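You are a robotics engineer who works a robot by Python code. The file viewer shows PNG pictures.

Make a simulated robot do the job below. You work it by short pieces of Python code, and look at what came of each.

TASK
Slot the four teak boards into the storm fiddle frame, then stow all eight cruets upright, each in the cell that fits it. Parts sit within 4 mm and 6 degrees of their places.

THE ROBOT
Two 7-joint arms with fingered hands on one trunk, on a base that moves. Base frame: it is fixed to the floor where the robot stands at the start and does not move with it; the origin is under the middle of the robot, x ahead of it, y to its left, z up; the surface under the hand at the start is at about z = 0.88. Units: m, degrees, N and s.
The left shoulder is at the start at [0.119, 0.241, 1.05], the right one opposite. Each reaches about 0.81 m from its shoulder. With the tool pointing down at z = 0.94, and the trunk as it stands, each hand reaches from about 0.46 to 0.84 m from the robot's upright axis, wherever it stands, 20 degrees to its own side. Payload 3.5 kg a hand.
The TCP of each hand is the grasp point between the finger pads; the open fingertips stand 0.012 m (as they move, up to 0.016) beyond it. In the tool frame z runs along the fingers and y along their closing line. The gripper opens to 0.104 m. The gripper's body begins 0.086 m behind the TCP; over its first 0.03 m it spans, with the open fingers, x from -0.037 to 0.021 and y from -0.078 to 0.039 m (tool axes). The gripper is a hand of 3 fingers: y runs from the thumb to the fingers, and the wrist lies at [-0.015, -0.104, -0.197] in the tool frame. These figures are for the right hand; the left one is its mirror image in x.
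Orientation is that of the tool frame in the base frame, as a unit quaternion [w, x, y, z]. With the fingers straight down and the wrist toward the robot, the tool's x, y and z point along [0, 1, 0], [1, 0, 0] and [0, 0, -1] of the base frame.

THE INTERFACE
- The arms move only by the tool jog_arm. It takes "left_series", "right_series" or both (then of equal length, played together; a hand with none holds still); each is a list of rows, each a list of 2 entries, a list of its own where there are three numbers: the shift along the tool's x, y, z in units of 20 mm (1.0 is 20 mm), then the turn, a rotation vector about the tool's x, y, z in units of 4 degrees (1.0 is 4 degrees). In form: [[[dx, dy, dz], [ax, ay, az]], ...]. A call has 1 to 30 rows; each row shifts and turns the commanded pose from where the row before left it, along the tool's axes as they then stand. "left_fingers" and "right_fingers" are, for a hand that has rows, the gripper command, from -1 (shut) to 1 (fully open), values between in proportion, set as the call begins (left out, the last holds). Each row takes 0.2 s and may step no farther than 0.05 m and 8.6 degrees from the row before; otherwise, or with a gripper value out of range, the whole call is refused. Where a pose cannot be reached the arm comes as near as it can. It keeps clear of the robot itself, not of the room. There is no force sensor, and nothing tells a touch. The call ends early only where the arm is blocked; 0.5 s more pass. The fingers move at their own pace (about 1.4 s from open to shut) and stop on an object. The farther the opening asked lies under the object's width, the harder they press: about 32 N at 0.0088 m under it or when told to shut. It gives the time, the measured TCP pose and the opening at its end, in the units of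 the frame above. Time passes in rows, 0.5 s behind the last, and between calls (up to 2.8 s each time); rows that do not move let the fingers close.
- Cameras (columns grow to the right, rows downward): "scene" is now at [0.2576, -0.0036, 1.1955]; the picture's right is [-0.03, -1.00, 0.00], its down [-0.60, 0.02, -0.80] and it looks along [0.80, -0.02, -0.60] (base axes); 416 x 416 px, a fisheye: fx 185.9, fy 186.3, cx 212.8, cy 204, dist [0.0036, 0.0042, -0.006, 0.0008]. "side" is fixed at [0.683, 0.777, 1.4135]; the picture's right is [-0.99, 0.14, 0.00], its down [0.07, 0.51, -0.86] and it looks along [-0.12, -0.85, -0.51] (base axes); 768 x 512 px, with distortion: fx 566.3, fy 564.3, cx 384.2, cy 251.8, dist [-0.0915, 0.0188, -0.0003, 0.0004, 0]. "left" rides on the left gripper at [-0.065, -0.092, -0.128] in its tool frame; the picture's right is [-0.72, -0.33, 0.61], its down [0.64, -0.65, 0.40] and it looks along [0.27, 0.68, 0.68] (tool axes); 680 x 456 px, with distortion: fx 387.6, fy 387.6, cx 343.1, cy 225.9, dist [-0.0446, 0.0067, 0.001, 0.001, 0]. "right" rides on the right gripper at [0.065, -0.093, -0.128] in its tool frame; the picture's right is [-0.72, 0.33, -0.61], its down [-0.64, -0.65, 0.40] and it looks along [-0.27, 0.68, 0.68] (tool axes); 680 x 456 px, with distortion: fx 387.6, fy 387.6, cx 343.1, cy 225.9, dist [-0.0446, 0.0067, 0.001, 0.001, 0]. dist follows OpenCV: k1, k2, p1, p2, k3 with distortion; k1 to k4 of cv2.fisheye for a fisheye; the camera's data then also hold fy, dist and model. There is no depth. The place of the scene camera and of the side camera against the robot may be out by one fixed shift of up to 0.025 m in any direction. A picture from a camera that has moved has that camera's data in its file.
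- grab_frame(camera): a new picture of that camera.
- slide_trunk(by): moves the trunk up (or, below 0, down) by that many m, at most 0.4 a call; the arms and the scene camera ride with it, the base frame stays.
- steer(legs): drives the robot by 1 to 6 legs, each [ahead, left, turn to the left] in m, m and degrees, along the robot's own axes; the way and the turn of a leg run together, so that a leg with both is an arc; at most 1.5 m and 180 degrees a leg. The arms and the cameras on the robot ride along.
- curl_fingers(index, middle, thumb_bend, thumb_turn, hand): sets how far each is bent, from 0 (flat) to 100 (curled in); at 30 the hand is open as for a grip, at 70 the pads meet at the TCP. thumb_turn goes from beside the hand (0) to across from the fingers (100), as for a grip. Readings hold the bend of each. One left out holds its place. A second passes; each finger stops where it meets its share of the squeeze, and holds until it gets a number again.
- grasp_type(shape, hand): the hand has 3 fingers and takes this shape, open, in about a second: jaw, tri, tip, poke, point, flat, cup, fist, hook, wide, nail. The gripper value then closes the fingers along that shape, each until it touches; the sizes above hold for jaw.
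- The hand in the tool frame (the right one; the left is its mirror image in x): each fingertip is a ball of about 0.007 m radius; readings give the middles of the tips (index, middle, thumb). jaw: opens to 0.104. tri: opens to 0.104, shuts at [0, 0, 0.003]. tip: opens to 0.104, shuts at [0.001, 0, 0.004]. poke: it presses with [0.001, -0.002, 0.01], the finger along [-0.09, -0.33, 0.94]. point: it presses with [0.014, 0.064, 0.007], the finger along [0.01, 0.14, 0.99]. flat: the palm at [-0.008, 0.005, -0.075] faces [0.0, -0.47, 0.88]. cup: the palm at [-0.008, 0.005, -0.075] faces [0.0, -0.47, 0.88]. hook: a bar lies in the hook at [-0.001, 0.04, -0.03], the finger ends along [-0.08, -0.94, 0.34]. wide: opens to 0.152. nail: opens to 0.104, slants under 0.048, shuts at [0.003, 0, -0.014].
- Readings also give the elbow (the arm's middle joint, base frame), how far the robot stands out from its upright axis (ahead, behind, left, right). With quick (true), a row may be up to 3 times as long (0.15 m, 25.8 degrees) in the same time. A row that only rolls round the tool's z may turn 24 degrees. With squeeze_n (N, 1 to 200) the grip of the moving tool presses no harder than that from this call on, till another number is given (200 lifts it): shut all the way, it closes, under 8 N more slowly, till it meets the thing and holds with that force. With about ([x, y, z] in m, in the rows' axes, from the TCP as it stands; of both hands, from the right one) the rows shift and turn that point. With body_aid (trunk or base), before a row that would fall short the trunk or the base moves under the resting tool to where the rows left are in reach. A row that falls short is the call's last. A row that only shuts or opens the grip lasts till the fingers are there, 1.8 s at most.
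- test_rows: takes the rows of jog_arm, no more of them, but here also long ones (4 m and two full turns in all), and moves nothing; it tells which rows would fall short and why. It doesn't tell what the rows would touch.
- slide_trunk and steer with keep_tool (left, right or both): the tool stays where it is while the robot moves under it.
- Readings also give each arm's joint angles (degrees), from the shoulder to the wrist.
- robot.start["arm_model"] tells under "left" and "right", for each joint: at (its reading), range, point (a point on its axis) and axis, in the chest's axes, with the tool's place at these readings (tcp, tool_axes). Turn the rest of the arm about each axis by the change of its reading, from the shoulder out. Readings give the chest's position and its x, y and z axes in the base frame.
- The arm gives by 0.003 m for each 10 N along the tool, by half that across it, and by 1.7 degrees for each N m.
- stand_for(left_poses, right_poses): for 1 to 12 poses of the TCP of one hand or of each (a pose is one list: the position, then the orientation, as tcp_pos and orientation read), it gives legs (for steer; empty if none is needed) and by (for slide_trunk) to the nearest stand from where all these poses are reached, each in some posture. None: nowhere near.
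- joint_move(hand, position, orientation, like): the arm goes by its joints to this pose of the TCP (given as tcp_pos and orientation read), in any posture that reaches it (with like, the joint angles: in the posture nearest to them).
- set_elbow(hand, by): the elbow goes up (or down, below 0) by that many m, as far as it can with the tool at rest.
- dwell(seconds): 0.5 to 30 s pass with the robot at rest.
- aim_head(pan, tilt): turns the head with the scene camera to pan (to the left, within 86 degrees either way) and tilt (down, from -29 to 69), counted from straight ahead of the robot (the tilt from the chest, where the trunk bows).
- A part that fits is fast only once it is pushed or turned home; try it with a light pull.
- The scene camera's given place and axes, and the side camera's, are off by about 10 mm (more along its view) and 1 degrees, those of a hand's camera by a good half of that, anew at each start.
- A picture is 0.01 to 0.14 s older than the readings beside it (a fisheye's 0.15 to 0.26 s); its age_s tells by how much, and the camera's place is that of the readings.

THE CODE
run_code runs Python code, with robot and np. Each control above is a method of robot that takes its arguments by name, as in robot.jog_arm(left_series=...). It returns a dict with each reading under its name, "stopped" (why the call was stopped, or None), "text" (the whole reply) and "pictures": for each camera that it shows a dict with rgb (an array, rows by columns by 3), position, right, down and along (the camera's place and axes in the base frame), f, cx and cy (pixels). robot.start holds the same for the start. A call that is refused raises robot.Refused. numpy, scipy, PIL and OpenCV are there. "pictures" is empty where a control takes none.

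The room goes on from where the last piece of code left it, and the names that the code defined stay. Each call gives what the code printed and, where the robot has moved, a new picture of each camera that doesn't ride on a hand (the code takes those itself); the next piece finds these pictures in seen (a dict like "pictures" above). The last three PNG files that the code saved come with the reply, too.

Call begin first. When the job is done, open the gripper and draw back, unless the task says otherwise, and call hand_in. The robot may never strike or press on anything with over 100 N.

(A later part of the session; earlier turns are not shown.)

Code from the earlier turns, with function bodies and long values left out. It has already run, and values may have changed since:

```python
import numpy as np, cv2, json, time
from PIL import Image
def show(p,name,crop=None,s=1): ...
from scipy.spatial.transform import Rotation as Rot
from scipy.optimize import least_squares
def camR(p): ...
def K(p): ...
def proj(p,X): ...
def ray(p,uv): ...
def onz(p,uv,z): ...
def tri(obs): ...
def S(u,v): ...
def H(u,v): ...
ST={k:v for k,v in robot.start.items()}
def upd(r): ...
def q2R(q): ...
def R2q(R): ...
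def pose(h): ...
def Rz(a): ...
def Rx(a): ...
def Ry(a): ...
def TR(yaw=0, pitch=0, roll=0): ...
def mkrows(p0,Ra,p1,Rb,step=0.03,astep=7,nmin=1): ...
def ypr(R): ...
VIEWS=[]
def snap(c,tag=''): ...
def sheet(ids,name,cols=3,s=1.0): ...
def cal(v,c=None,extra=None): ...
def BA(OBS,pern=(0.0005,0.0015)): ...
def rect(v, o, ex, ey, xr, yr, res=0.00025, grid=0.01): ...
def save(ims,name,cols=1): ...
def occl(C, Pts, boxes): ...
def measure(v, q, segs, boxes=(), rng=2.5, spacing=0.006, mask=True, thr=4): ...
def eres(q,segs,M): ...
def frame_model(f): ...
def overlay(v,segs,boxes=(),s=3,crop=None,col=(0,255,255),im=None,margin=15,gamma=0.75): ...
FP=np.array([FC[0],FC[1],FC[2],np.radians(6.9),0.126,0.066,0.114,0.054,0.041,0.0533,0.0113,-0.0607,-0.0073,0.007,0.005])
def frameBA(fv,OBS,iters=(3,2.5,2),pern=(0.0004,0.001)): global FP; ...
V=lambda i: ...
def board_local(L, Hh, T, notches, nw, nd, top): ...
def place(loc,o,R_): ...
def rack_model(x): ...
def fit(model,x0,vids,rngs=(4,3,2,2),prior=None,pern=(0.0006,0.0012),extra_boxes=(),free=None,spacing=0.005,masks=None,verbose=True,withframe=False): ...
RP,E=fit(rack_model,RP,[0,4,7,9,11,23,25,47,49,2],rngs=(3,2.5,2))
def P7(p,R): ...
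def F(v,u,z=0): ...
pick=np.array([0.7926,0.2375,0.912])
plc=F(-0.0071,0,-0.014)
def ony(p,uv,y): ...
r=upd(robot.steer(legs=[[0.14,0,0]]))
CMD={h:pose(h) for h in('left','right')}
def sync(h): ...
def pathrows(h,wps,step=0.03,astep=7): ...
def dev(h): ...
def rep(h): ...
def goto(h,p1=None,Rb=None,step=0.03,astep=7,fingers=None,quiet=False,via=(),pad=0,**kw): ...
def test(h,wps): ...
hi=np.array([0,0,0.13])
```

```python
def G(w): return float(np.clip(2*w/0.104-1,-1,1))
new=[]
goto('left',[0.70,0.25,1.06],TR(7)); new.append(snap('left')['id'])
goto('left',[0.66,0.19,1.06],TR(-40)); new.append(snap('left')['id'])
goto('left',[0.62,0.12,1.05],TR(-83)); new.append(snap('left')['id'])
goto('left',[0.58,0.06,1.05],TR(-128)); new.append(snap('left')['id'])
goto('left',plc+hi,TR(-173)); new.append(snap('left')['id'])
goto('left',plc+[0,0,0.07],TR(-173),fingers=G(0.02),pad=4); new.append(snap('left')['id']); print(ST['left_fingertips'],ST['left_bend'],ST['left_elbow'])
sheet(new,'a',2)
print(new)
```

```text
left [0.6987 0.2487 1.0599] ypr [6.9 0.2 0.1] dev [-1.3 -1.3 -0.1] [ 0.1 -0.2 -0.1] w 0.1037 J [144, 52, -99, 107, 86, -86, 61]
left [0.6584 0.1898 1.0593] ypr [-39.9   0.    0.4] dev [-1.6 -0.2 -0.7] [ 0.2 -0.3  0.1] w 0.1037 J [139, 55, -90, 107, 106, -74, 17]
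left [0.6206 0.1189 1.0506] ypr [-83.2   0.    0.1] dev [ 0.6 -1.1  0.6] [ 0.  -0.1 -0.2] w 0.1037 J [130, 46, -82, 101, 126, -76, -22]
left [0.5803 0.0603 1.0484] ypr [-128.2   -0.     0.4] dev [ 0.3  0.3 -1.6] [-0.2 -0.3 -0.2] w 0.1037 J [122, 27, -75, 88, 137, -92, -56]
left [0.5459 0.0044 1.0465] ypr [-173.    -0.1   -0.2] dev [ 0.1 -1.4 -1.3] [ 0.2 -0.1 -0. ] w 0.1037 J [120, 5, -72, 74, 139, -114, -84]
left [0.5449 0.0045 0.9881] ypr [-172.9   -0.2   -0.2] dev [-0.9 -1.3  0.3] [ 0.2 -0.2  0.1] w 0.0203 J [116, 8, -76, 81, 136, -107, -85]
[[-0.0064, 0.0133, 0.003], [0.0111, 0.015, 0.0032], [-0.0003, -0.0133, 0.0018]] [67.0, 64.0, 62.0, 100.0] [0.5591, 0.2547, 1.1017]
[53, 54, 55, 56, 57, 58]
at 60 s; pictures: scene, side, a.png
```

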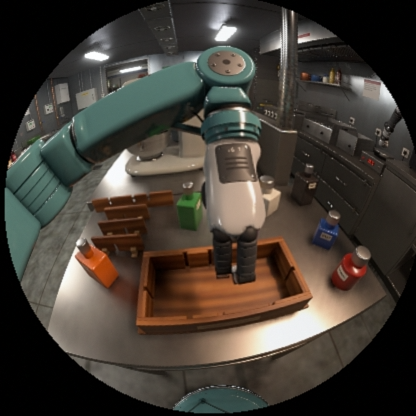

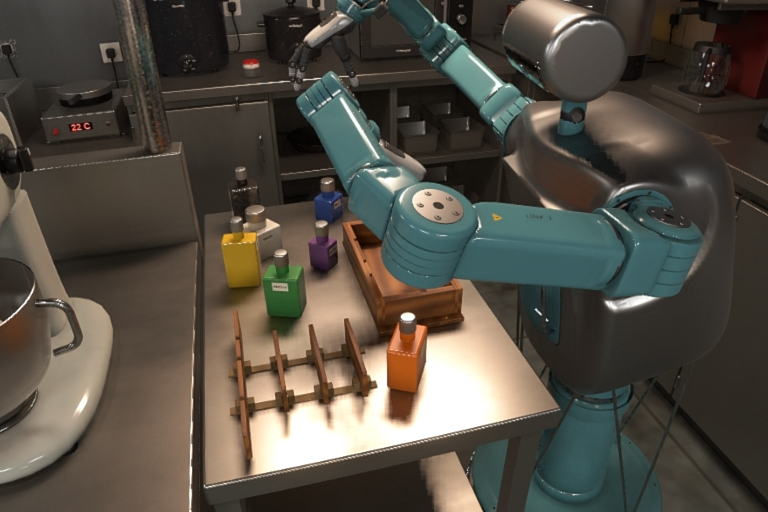

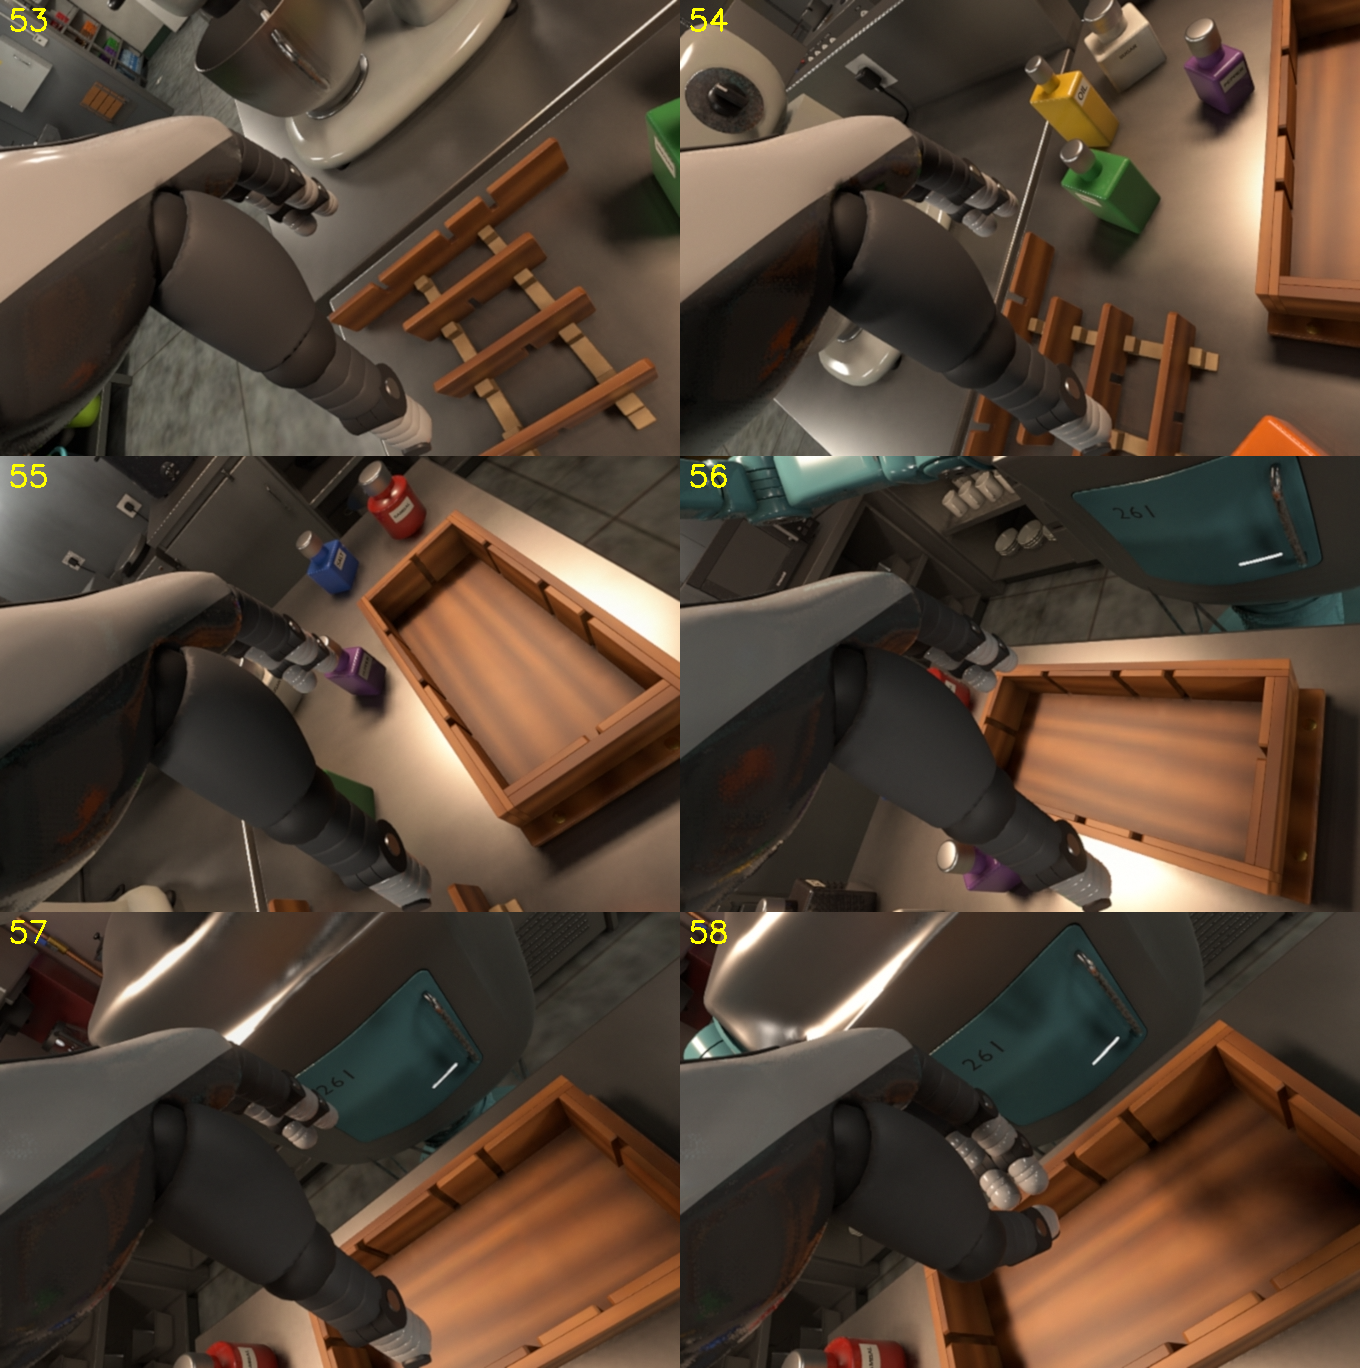

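```python
def locate(v,segs,boxes,rngs=(7,5,3,2),mask=True,sig=(0.004,0.006),spacing=0.005):
    e=np.zeros(6) if v.get('extra') is None else v['extra'].copy()
    for rng in rngs:
        M=measure(v,cal(v,None,e),segs,boxes,rng,spacing,mask=mask)
        s=least_squares(lambda z:np.r_[eres(cal(v,None,z),segs,M),z[:3]/sig[0],z[3:]/sig[1]],e,loss='soft_l1',f_scale=0.5,x_scale=0.01); e=s.x
    r=eres(cal(v,None,e),segs,M); v['extra']=e
    return e,len(r),round(float(np.median(np.abs(r))),2)
FSG,FBX=frame_model(FP); RSG,RBX=rack_model(RP)
def tcp_from(v):
    # TCP pose implied by the located camera
    e=v['extra']; q=cal(v,None,np.zeros(6)); dR=Rot.from_rotvec(e[3:]).as_matrix()
    return q['position']+e[:3]+dR@(v['tcp']-q['position']), dR@v['R']
for i in new:
    v=VIEWS[i]; e,n,m=locate(v,np.concatenate([FSG,RSG]),FBX+RBX); p_,R_=tcp_from(v)
    print(i,np.round(e*1000,1),n,m,'tcp',p_,np.round((p_-v['tcp'])*1000,1),np.round(ypr(R_),2))
r=upd(robot.slide_trunk(by=0.08,keep_tool='both')); print(r['text'])
```

```text
53 [ 1.4 -1.1  1.   1.2  0.9 -0.5] 367 0.16 tcp [0.7    0.2477 1.0609] [ 1.3 -1.   1. ] [6.87 0.2  0.14]
54 [-0.2 -0.3  1.2 -1.5 -1.5  0.9] 398 0.17 tcp [0.6585 0.1894 1.0607] [ 0.1 -0.4  1.4] [-39.9    0.17   0.35]
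55 [-1.  -0.5 -0.3  0.2 -0.8  1.3] 467 0.15 tcp [0.6198 0.1185 1.0504] [-0.8 -0.4 -0.2] [-83.16  -0.     0.16]
56 [-0.5  1.3 -1.1 -2.  -1.5  1.4] 296 0.16 tcp [0.5802 0.0614 1.0475] [-0.1  1.1 -0.9] [-128.09    0.03    0.5 ]
57 [-0.1 -0.5  0.3 -0.5 -0.1  1.9] 236 0.17 tcp [0.546  0.0037 1.0469] [ 0.1 -0.7  0.4] [-172.92   -0.1    -0.21]
58 [-0.2  0.5  0.1  1.  -3.1 -0.2] 217 0.25 tcp [0.5451 0.0052 0.9878] [ 0.2  0.7 -0.3] [-172.95   -0.36   -0.18]
time_s: 62.0
left_tcp_pos: [0.5454, 0.0046, 0.9879]
left_orientation: [-0.002, 0.75, -0.662, -0.001]
left_grip_width: 0.0212
left_shape: jaw
left_bend: [63.0, 62.0, 62.0, 100.0]
left_fingertips: [[-0.0056, 0.0174, 0.0045], [0.0105, 0.0168, 0.0041], [0.0002, -0.0184, 0.003]]
left_joint angles: [104.0, 7.5, -83.2, 77.6, 128.3, -103.8, -95.4]
left_elbow: [0.5294, 0.2512, 1.1493]
right_tcp_pos: [0.6387, -0.3606, 1.1192]
right_orientation: [-0.002, 0.707, 0.707, -0.001]
right_grip_width: 0.1038
right_shape: jaw
right_bend: [30.0, 30.0, 30.0, 97.0]
right_fingertips: [[0.0064, 0.0579, 0.0029], [-0.0115, 0.059, 0.0037], [0.0005, -0.0588, 0.0021]]
right_joint angles: [140.7, 71.9, -99.6, 108.6, 88.7, -83.0, 36.8]
right_elbow: [0.3233, -0.5166, 1.2029]
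trunk travel left (down, up): [-0.228, 0.526]
robot x, y, heading: [0.1428, -0.0024, -0.1]
stands out: [0.577, 0.24, 0.315, 0.585]
chest position: [0.2092, 0.0, 1.1331]
chest axes: [[0.981, 0.0, -0.1938], [0.0, 1.0, 0.0], [0.1938, 0.0, 0.981]]
head pan, tilt: [-1.7, 37.1]
at 62 s; pictures: scene, side
```

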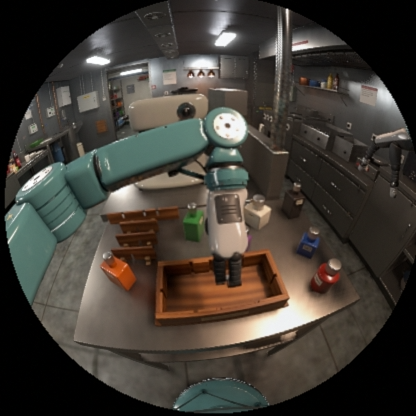

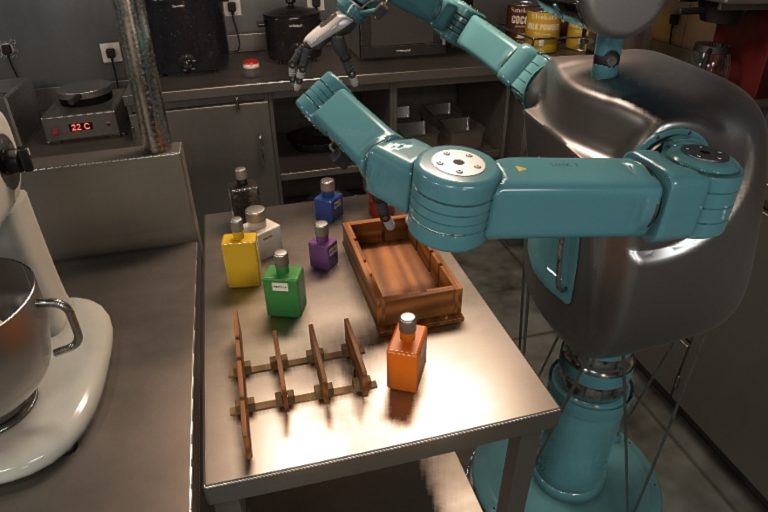

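```python
sync('right')
WATCH=(np.array([0.64,-0.20,1.02]),TR(92))
print(test('right',[([0.62,-0.26,1.06],TR(60)),WATCH]))
goto('right',*WATCH,via=[([0.62,-0.26,1.06],TR(60))])
goto('left',fingers=G(0.006),pad=4); print(ST['left_fingertips'],ST['left_bend'])
v=snap('right'); show(v,'a',None,2); v2=snap('left'); show(v2,'b',(200,150,500,400),4)
show(v,'c',(250,0,420,130),7)
```

```text
every row is in reach
right fingertips at the last pose, as now bent (base frame): [[0.633, -0.142, 1.018], [0.649, -0.14, 1.017], [0.643, -0.258, 1.019]]
right [ 0.6398 -0.1984  1.0213] ypr [92.3 -0.  -0.1] dev [-0.2  1.6  1.3] [ 0.  -0.1  0.3] w 0.1038 J [116, 52, -95, 92, 129, -74, -54]
left [0.545  0.0061 0.9869] ypr [-172.9   -0.1   -0.2] dev [-0.8  0.3 -0.9] [ 0.2 -0.1  0.1] w 0.0047 J [104, 8, -83, 78, 128, -104, -95]
[[-0.0059, 0.0099, 0.0038], [0.0106, 0.0096, 0.0034], [0.0004, -0.0117, 0.0034]] [68.0, 68.0, 68.0, 100.0]
at 67 s; pictures: scene, side, a.png, b.png, c.png
```

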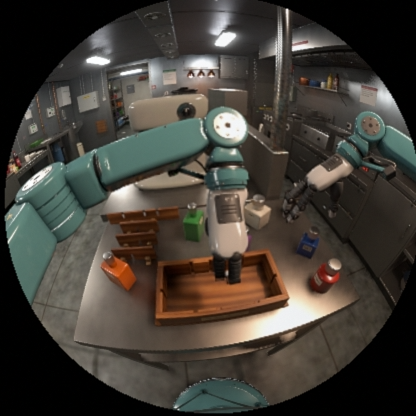

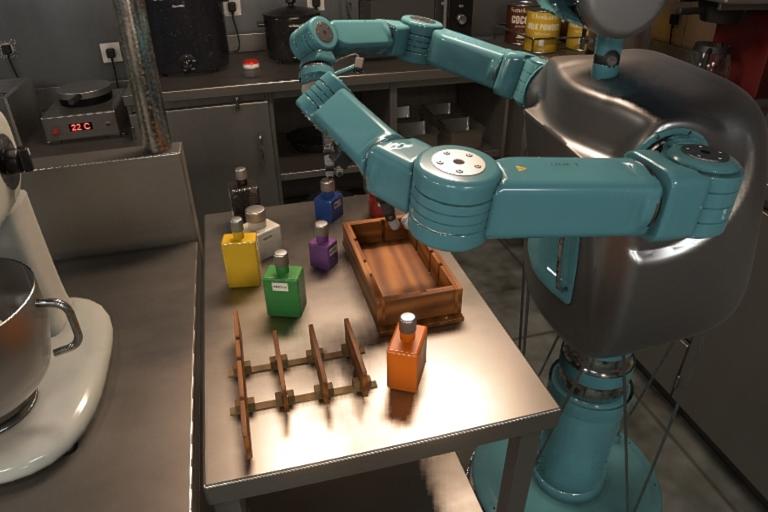

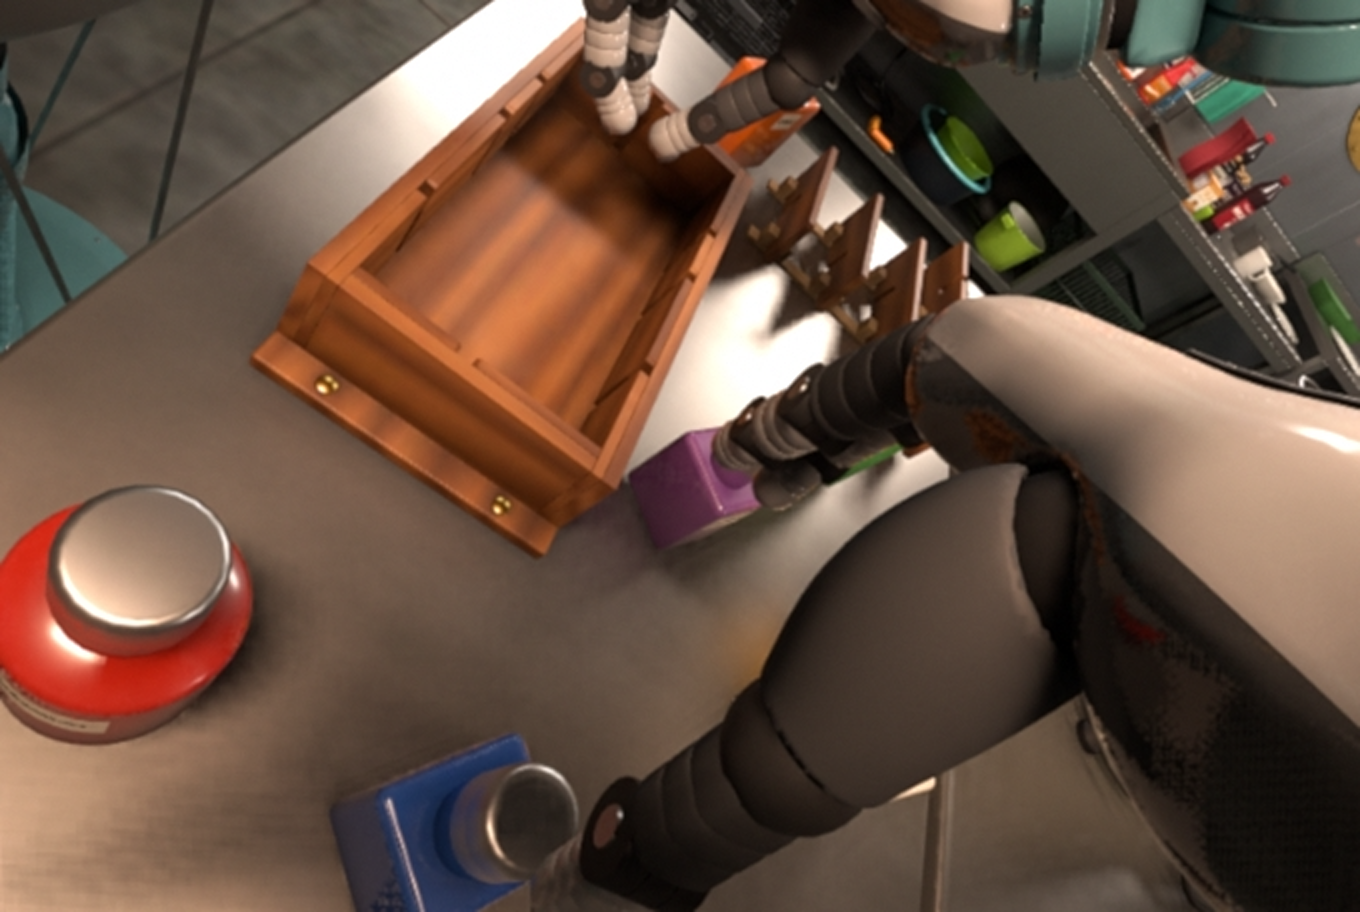

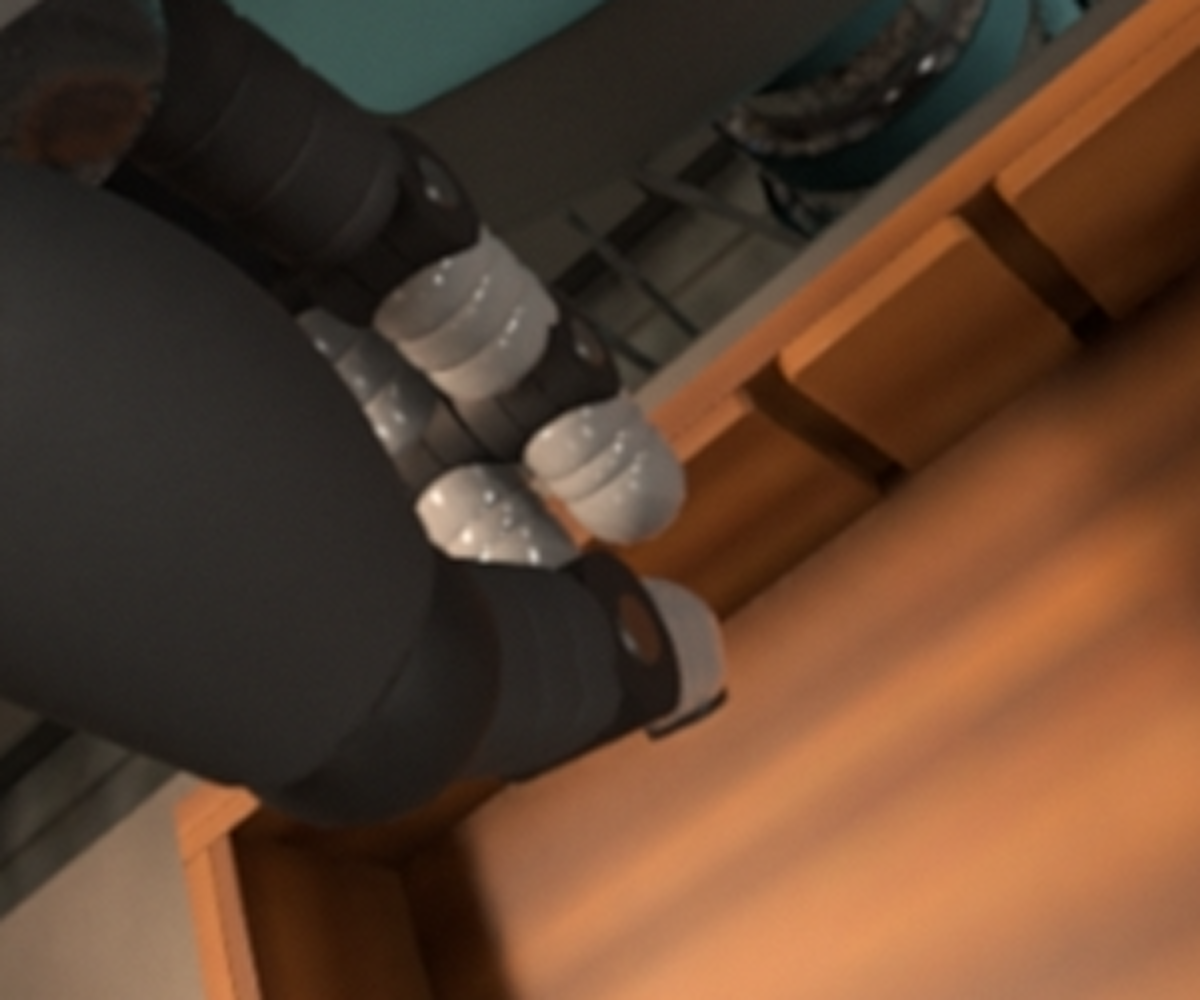

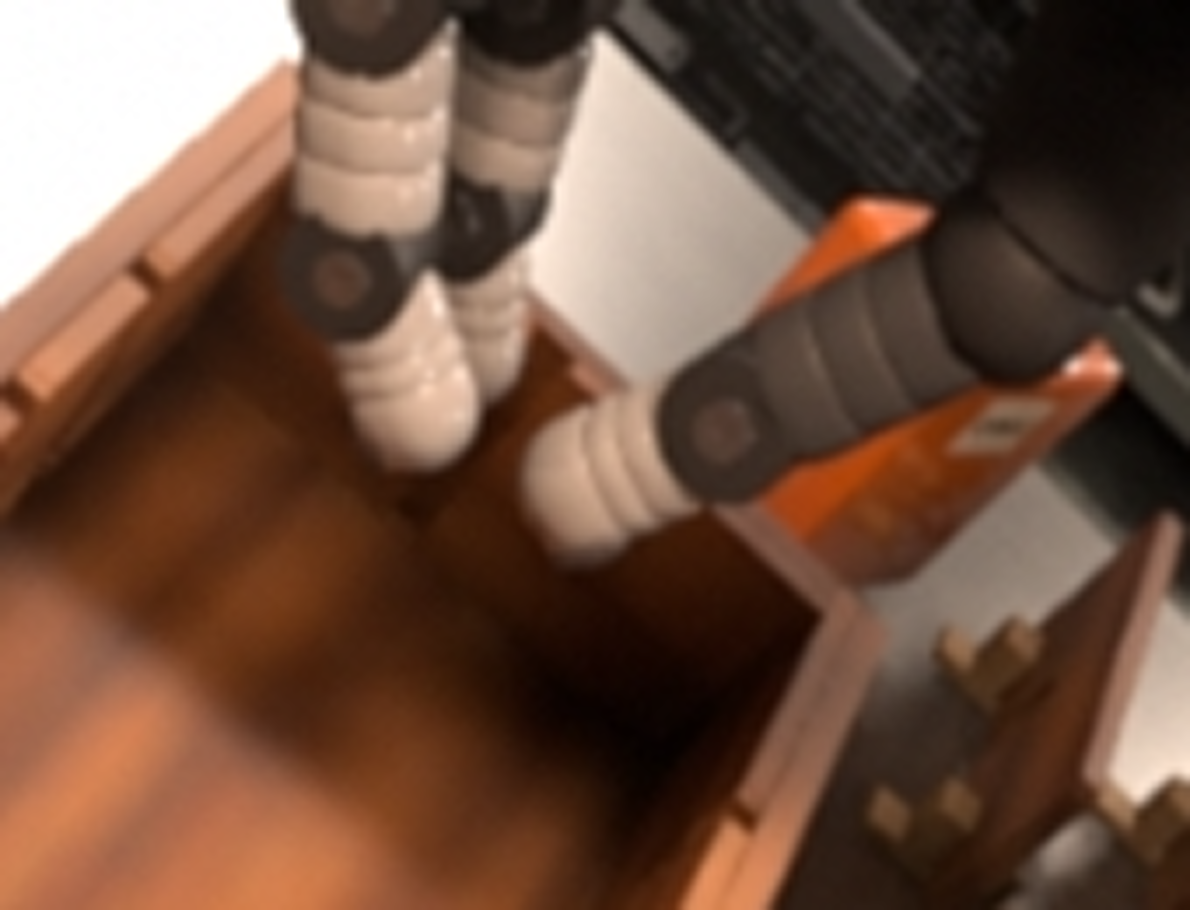

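```python
def mkmask(poly,d=11):
    m=np.zeros((456,680),np.uint8); cv2.fillPoly(m,[np.array(poly,np.int32)],1); return cv2.dilate(m,np.ones((d,d),np.uint8))>0
polyLC=[(0,148),(100,135),(170,115),(215,115),(245,133),(270,155),(300,182),(320,205),(340,228),(356,248),(372,270),(368,285),(383,310),(382,328),(330,348),(285,358),(255,348),(200,325),(155,305),(150,340),(60,420),(0,456)]
HMC={'left':mkmask(polyLC)}
goto('right',[0.64,-0.27,1.06],TR(92))
goto('left',plc+[0,0,0.11],fingers=G(0.018))
BO=RP[11:14].copy(); BY=np.degrees(RP[14])
gp=BO+Rz(BY)@np.array([0,0.008,-0.007])
print(test('left',[([0.62,0.12,1.05],TR(-83)),(gp+[0,0,0.12],TR(7)),(gp,TR(7))]))
goto('left',gp+[0,0,0.12],TR(BY),via=[([0.62,0.12,1.05],TR(-83))])
goto('left',gp+[0,0,0.035],TR(BY),step=0.02,pad=2); print(ST['left_fingertips'],ST['left_elbow'])
v=snap('left'); print(locate(v,RSG,RBX,mask=HMC['left'])); p_,R_=tcp_from(v); print(p_,(p_-BO)@Rz(BY),ypr(R_))
Image.fromarray(overlay(v,RSG,RBX,2,crop=(0,0,680,456))).save('a.png')
```

```text
right [ 0.64   -0.2696  1.0616] ypr [92.2  0.1 -0. ] dev [0.  0.4 1.6] [0.1 0.  0.2] w 0.1038 J [117, 57, -91, 84, 131, -86, -61]
left [0.545  0.0042 1.0273] ypr [-172.9   -0.1   -0.2] dev [-0.8 -1.6 -0.5] [ 0.2 -0.1  0.1] w 0.0166 J [106, 6, -80, 75, 130, -107, -94]
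every row is in reach
left fingertips at the last pose, as now bent (base frame): [[0.807, 0.24, 0.916], [0.805, 0.256, 0.916], [0.774, 0.242, 0.917]]
left [0.7904 0.2444 1.0391] ypr [ 6.8 -0.  -0.2] dev [-1.2 -1.  -0.9] [-0.2 -0.  -0.2] w 0.0166 J [121, 40, -103, 84, 76, -68, 54]
left [0.7928 0.2448 0.9533] ypr [ 6.8 -0.1 -0.1] dev [ 1.2 -0.6 -1.7] [-0.1  0.1 -0.2] w 0.0166 J [113, 41, -106, 87, 68, -61, 61]
[[-0.0063, 0.016, 0.0039], [0.0109, 0.0164, 0.0042], [0.0002, -0.0166, 0.0033]] [0.4654, 0.4178, 1.1842]
(array([-0.    ,  0.    , -0.0012, -0.0031, -0.0033,  0.0007]), 189, 0.25)
[0.7932 0.2445 0.9522] [0.0014 0.0069 0.0252] [ 6.8498  0.0837 -0.2734]
at 77 s; pictures: scene, side, a.png
```

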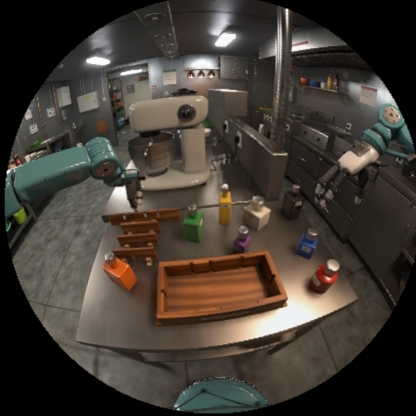

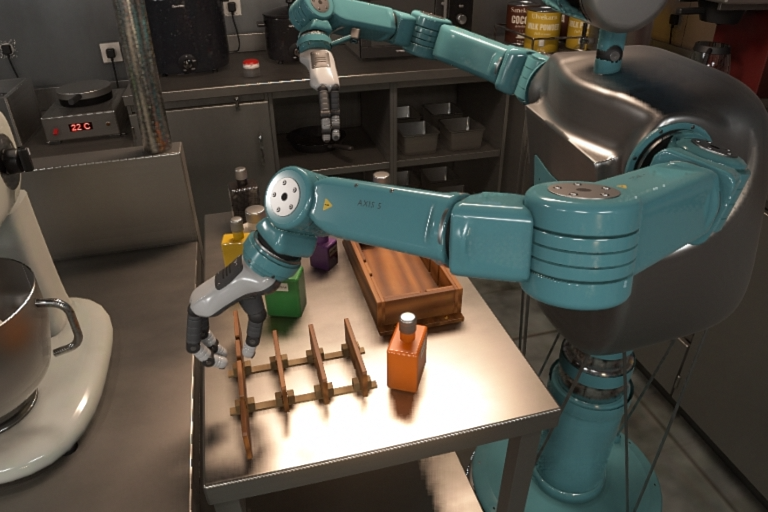

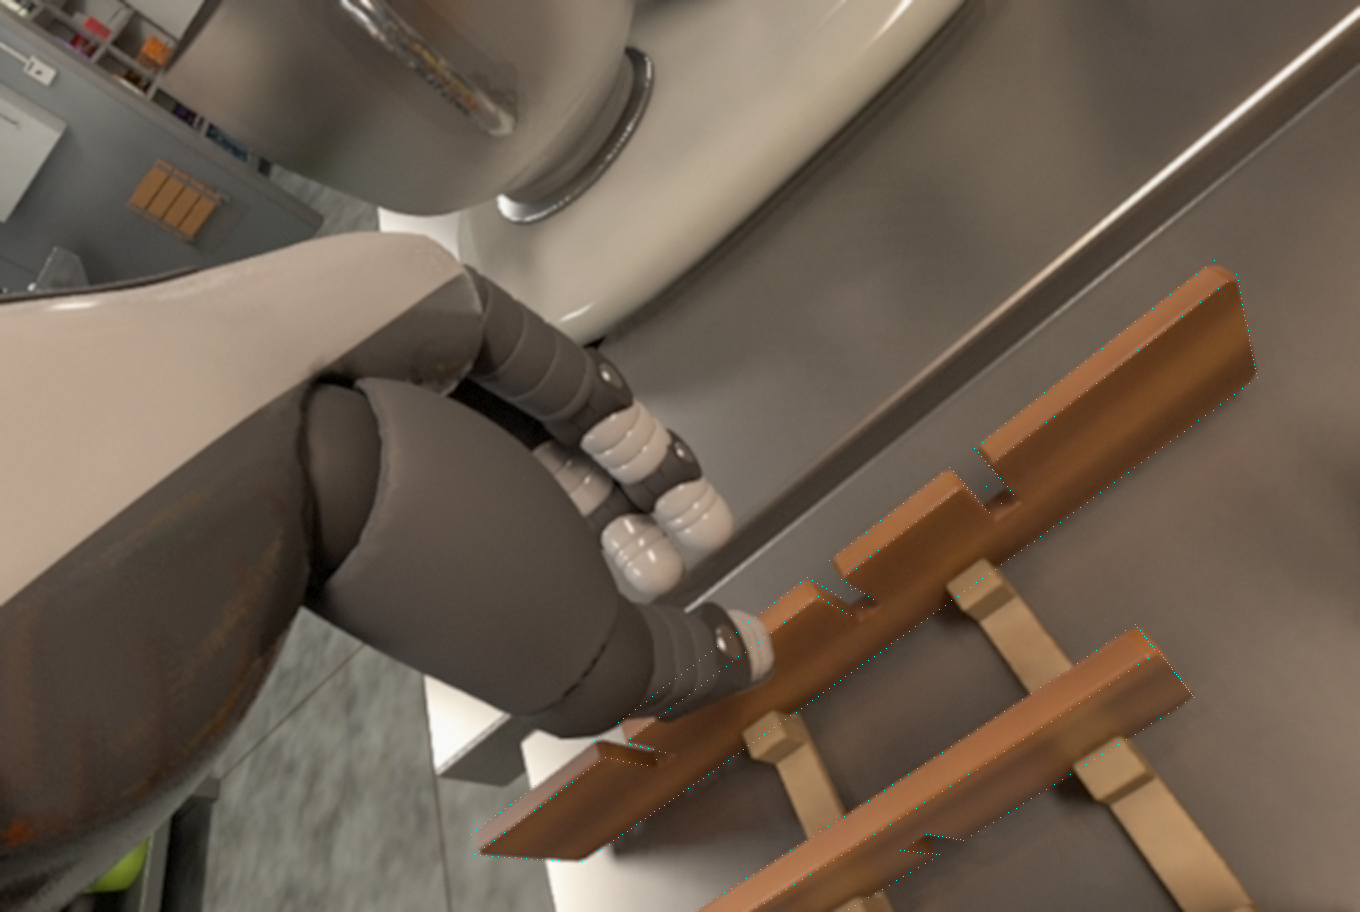

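```python
RP[9]=0.0228
RSG,RBX=rack_model(RP)
tgt=CMD['left'][0]+Rz(BY)@np.array([-0.001,0.001,-0.0325])
goto('left',tgt,step=0.008,pad=2)
v=snap('left'); print(locate(v,RSG,RBX,mask=HMC['left'])); p_,R_=tcp_from(v); print(p_,(p_-BO)@Rz(BY),ypr(R_))
show(v,'a',None,2)
```

```text
left [0.7896 0.2447 0.9214] ypr [ 6.8 -0.1 -0.1] dev [-0.9 -1.6 -1.1] [-0.1  0.1 -0.2] w 0.0166 J [110, 41, -107, 87, 64, -59, 63]
(array([ 0.0014, -0.0006, -0.0005, -0.002 , -0.0002,  0.0029]), 179, 0.25)
[0.7908 0.2441 0.9207] [-0.001   0.0068 -0.0062] [ 6.9724 -0.0888 -0.1925]
at 78 s; pictures: scene, side, a.png
```

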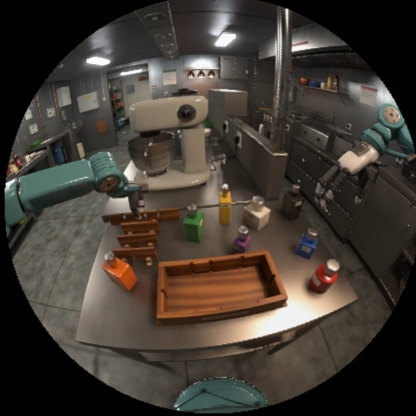

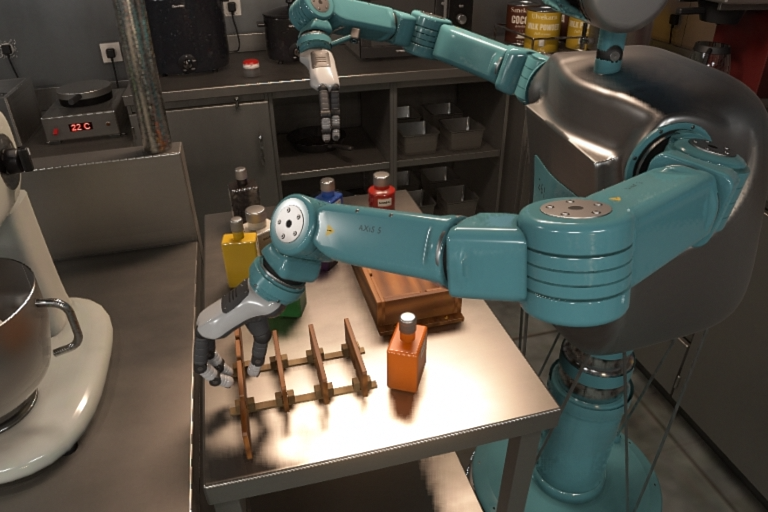

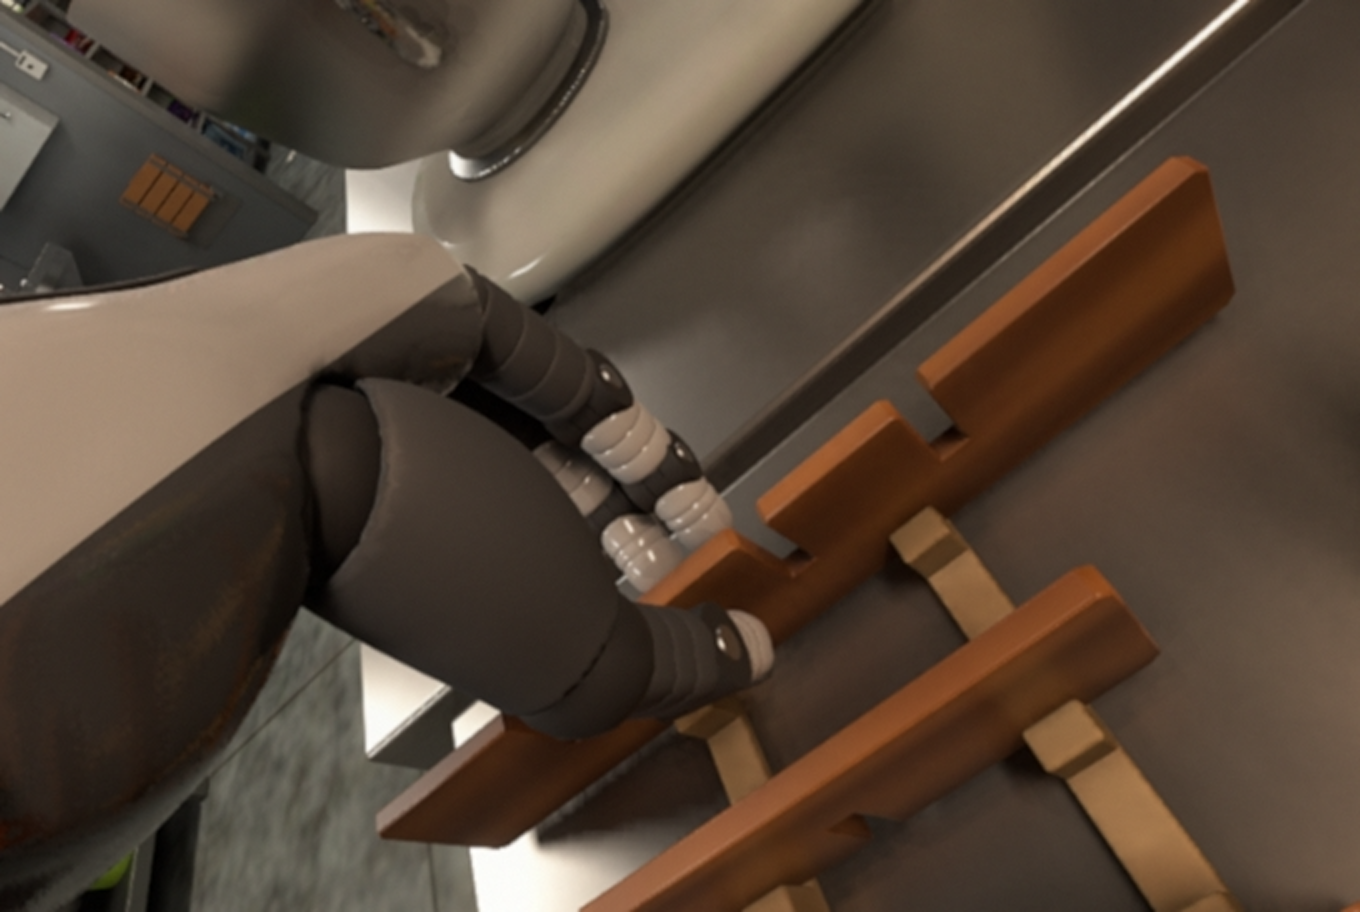

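```python
goto('left',CMD['left'][0]+Rz(BY)@np.array([0.0012,0.001,-0.002]),pad=1)
goto('left',fingers=-1,pad=5); print(ST['left_fingertips'],ST['left_bend'])
v=snap('left'); show(v,'a',None,1.5)
goto('left',CMD['left'][0]+[0,0,0.025],step=0.005,pad=2); print(ST['left_fingertips'],ST['left_bend'])
v=snap('left'); show(v,'b',None,2); vs=snap('side'); show(vs,'c',(170,270,400,480),4)
```

```text
left [0.7922 0.247  0.9196] ypr [ 6.7 -0.1 -0.1] dev [ 0.6 -0.4 -0.9] [-0.1  0.1 -0.2] w 0.0166 J [110, 41, -107, 87, 64, -58, 63]
left [0.7922 0.2468 0.9194] ypr [ 6.8 -0.1 -0.1] dev [ 0.6 -0.6 -1.1] [-0.1  0.1 -0.2] w 0.0004 J [109, 41, -107, 87, 64, -58, 63]
[[-0.0065, 0.0073, 0.0042], [0.0095, 0.0079, 0.0042], [0.0003, -0.0069, 0.0033]] [70.0, 70.0, 70.0, 100.0]
left [0.7926 0.2452 0.9443] ypr [ 6.8 -0.  -0.2] dev [ 1.  -2.2 -1.2] [-0.2 -0.  -0.2] w 0.0006 J [112, 42, -105, 87, 67, -61, 61]
[[-0.0073, 0.007, 0.0041], [0.0095, 0.0079, 0.0042], [0.0003, -0.0069, 0.0033]] [70.0, 70.0, 70.0, 100.0]
at 82 s; pictures: scene, side, a.png, b.png, c.png
```

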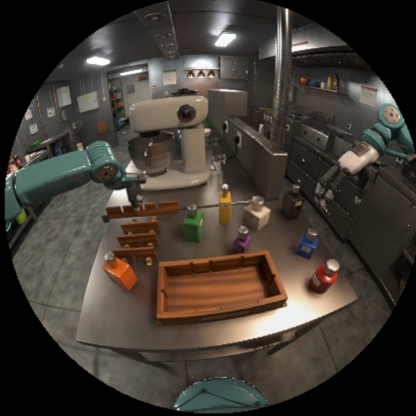

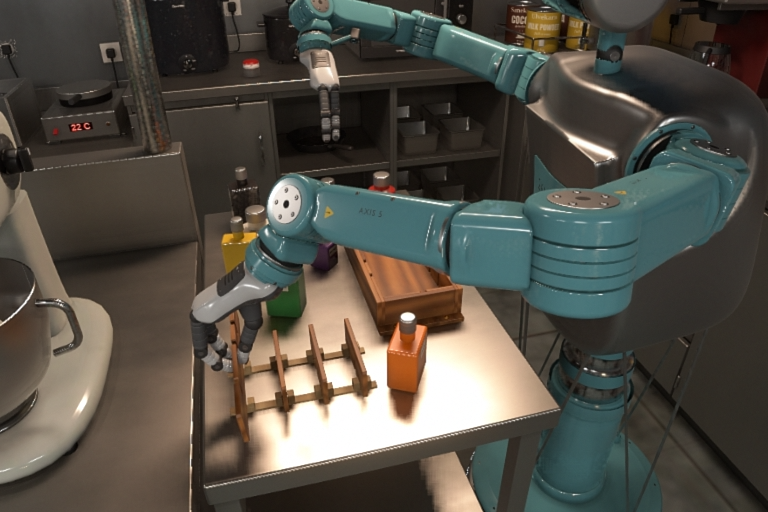

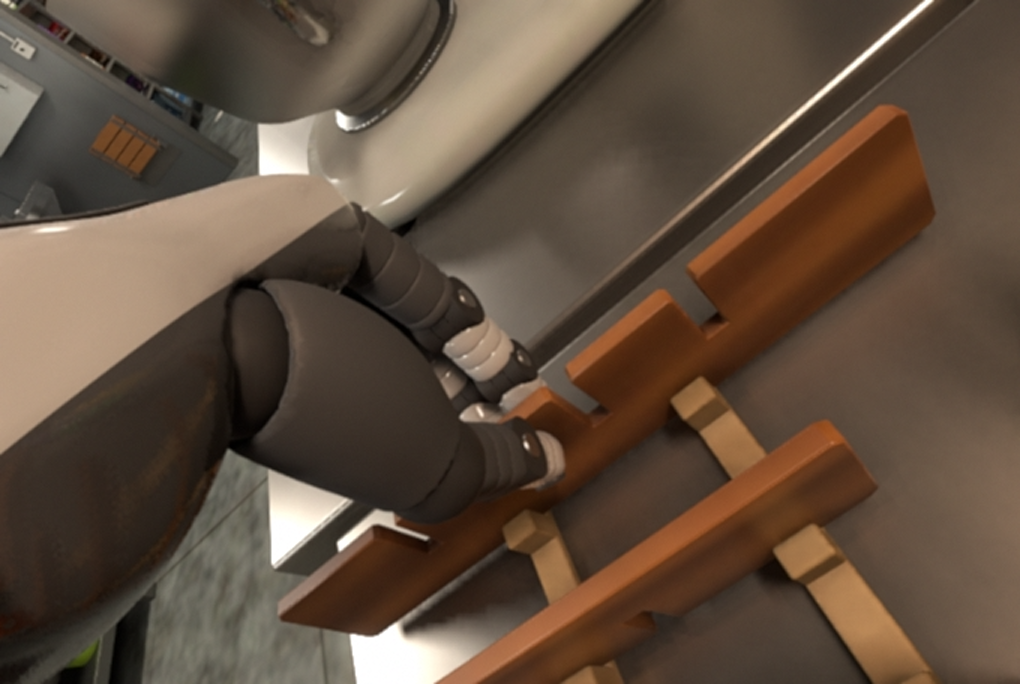

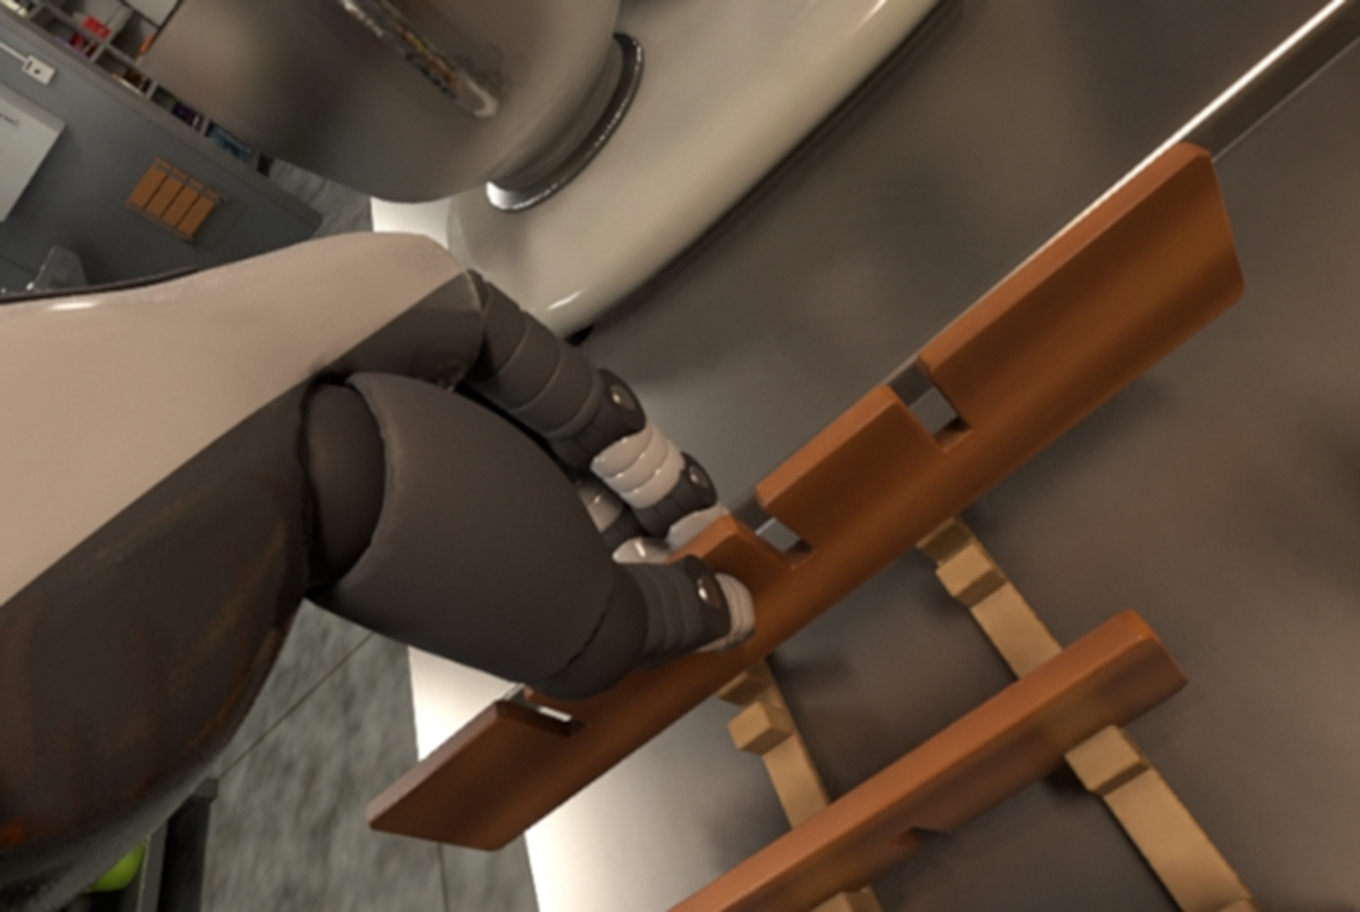

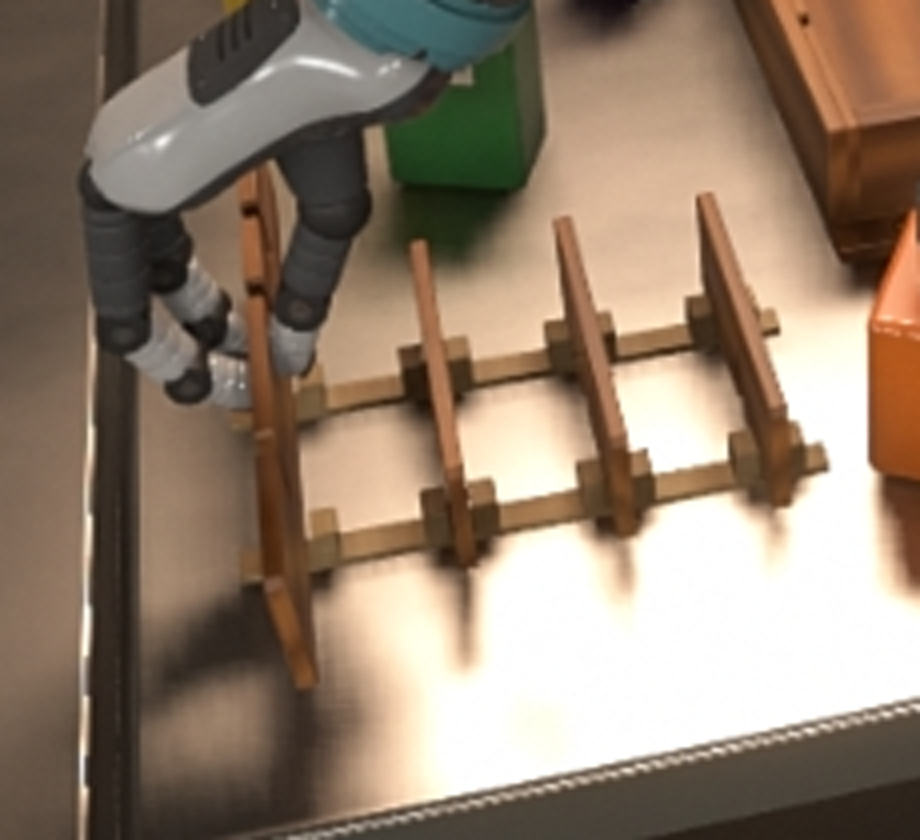

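```python
VIEWS[2]['extra']=np.zeros(6)
LONG=board_local(RP[0],RP[2],RP[3],RP[4:7],RP[8],0.0228,True)
def SHORT(sgn): return board_local(RP[1],RP[2],RP[3],[sgn*RP[7]],RP[8],0.0228,False)
def fitpose(loc,o,R_,views,rngs=(10,7,5,3,2),masks=None,boxes=(),sig=(0.005,0.1),spacing=0.004,verbose=True):
    z=np.zeros(6); masks=masks or [True]*len(views); qs=[cal(v) for v in views]
    def P_(z): return o+z[:3],Rot.from_rotvec(z[3:]).as_matrix()@R_
    for rng in rngs:
        sg,bx=place(loc,*P_(z)); M=[measure(v,q,sg,list(bx)+list(boxes),rng if v['cam']!='side' else min(rng,4),spacing,mask=m) for v,q,m in zip(views,qs,masks)]
        def f(z,det=False):
            sg,_=place(loc,*P_(z)); res=[eres(q,sg,m) if len(m) else np.zeros(0) for q,m in zip(qs,M)]
            if det: return [(len(e),round(float(np.median(np.abs(e))),2) if len(e) else None) for e in res]
            return np.r_[np.concatenate(res),z[:3]/sig[0],z[3:]/sig[1]]
        z=least_squares(f,z,loss='cauchy' if rng<4 else 'soft_l1',f_scale=0.7,x_scale=0.01).x
    if verbose: print('fit',f(z,True))
    return P_(z)
def eul(R_): return np.round(Rot.from_matrix(R_).as_euler('ZYX',degrees=True),2)
polyLC=[(0,148),(100,135),(170,115),(215,115),(245,133),(270,155),(315,185),(330,215),(358,238),(362,260),(350,280),(375,292),(378,320),(330,335),(295,350),(260,345),(200,325),(155,305),(150,340),(60,420),(0,456)]
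HMC['left']=mkmask(polyLC)
sgS=RSG[len(LONG[0]):]; bxS=RBX[len(LONG[1]):]
print(locate(v,sgS,bxS,mask=HMC['left'],rngs=(4,3,2),sig=(0.001,0.002)))
for vs_,ms in(([v],[HMC['left']]),([v,vs],[HMC['left'],True])):
    o,Rb=fitpose(LONG,BO+[0,0,0.025],Rz(BY)@Ry(3),vs_,masks=ms); print(o,eul(Rb))
sg,bx=place(LONG,o,Rb)
Image.fromarray(overlay(v,sg,bx,2.5)).save('a.png'); Image.fromarray(overlay(vs,sg,bx,7)).save('b.png')
```

```text
(array([-0.0001, -0.0005, -0.0009, -0.0014, -0.0035,  0.0005]), 62, 0.3)
fit [(184, 0.21)]
[0.7952 0.2366 0.9539] [7.04 3.3  0.8 ]
fit [(186, 0.21), (187, 0.3)]
[0.7954 0.2365 0.9538] [7.11 3.5  0.9 ]
at 82 s; pictures: a.png, b.png
```

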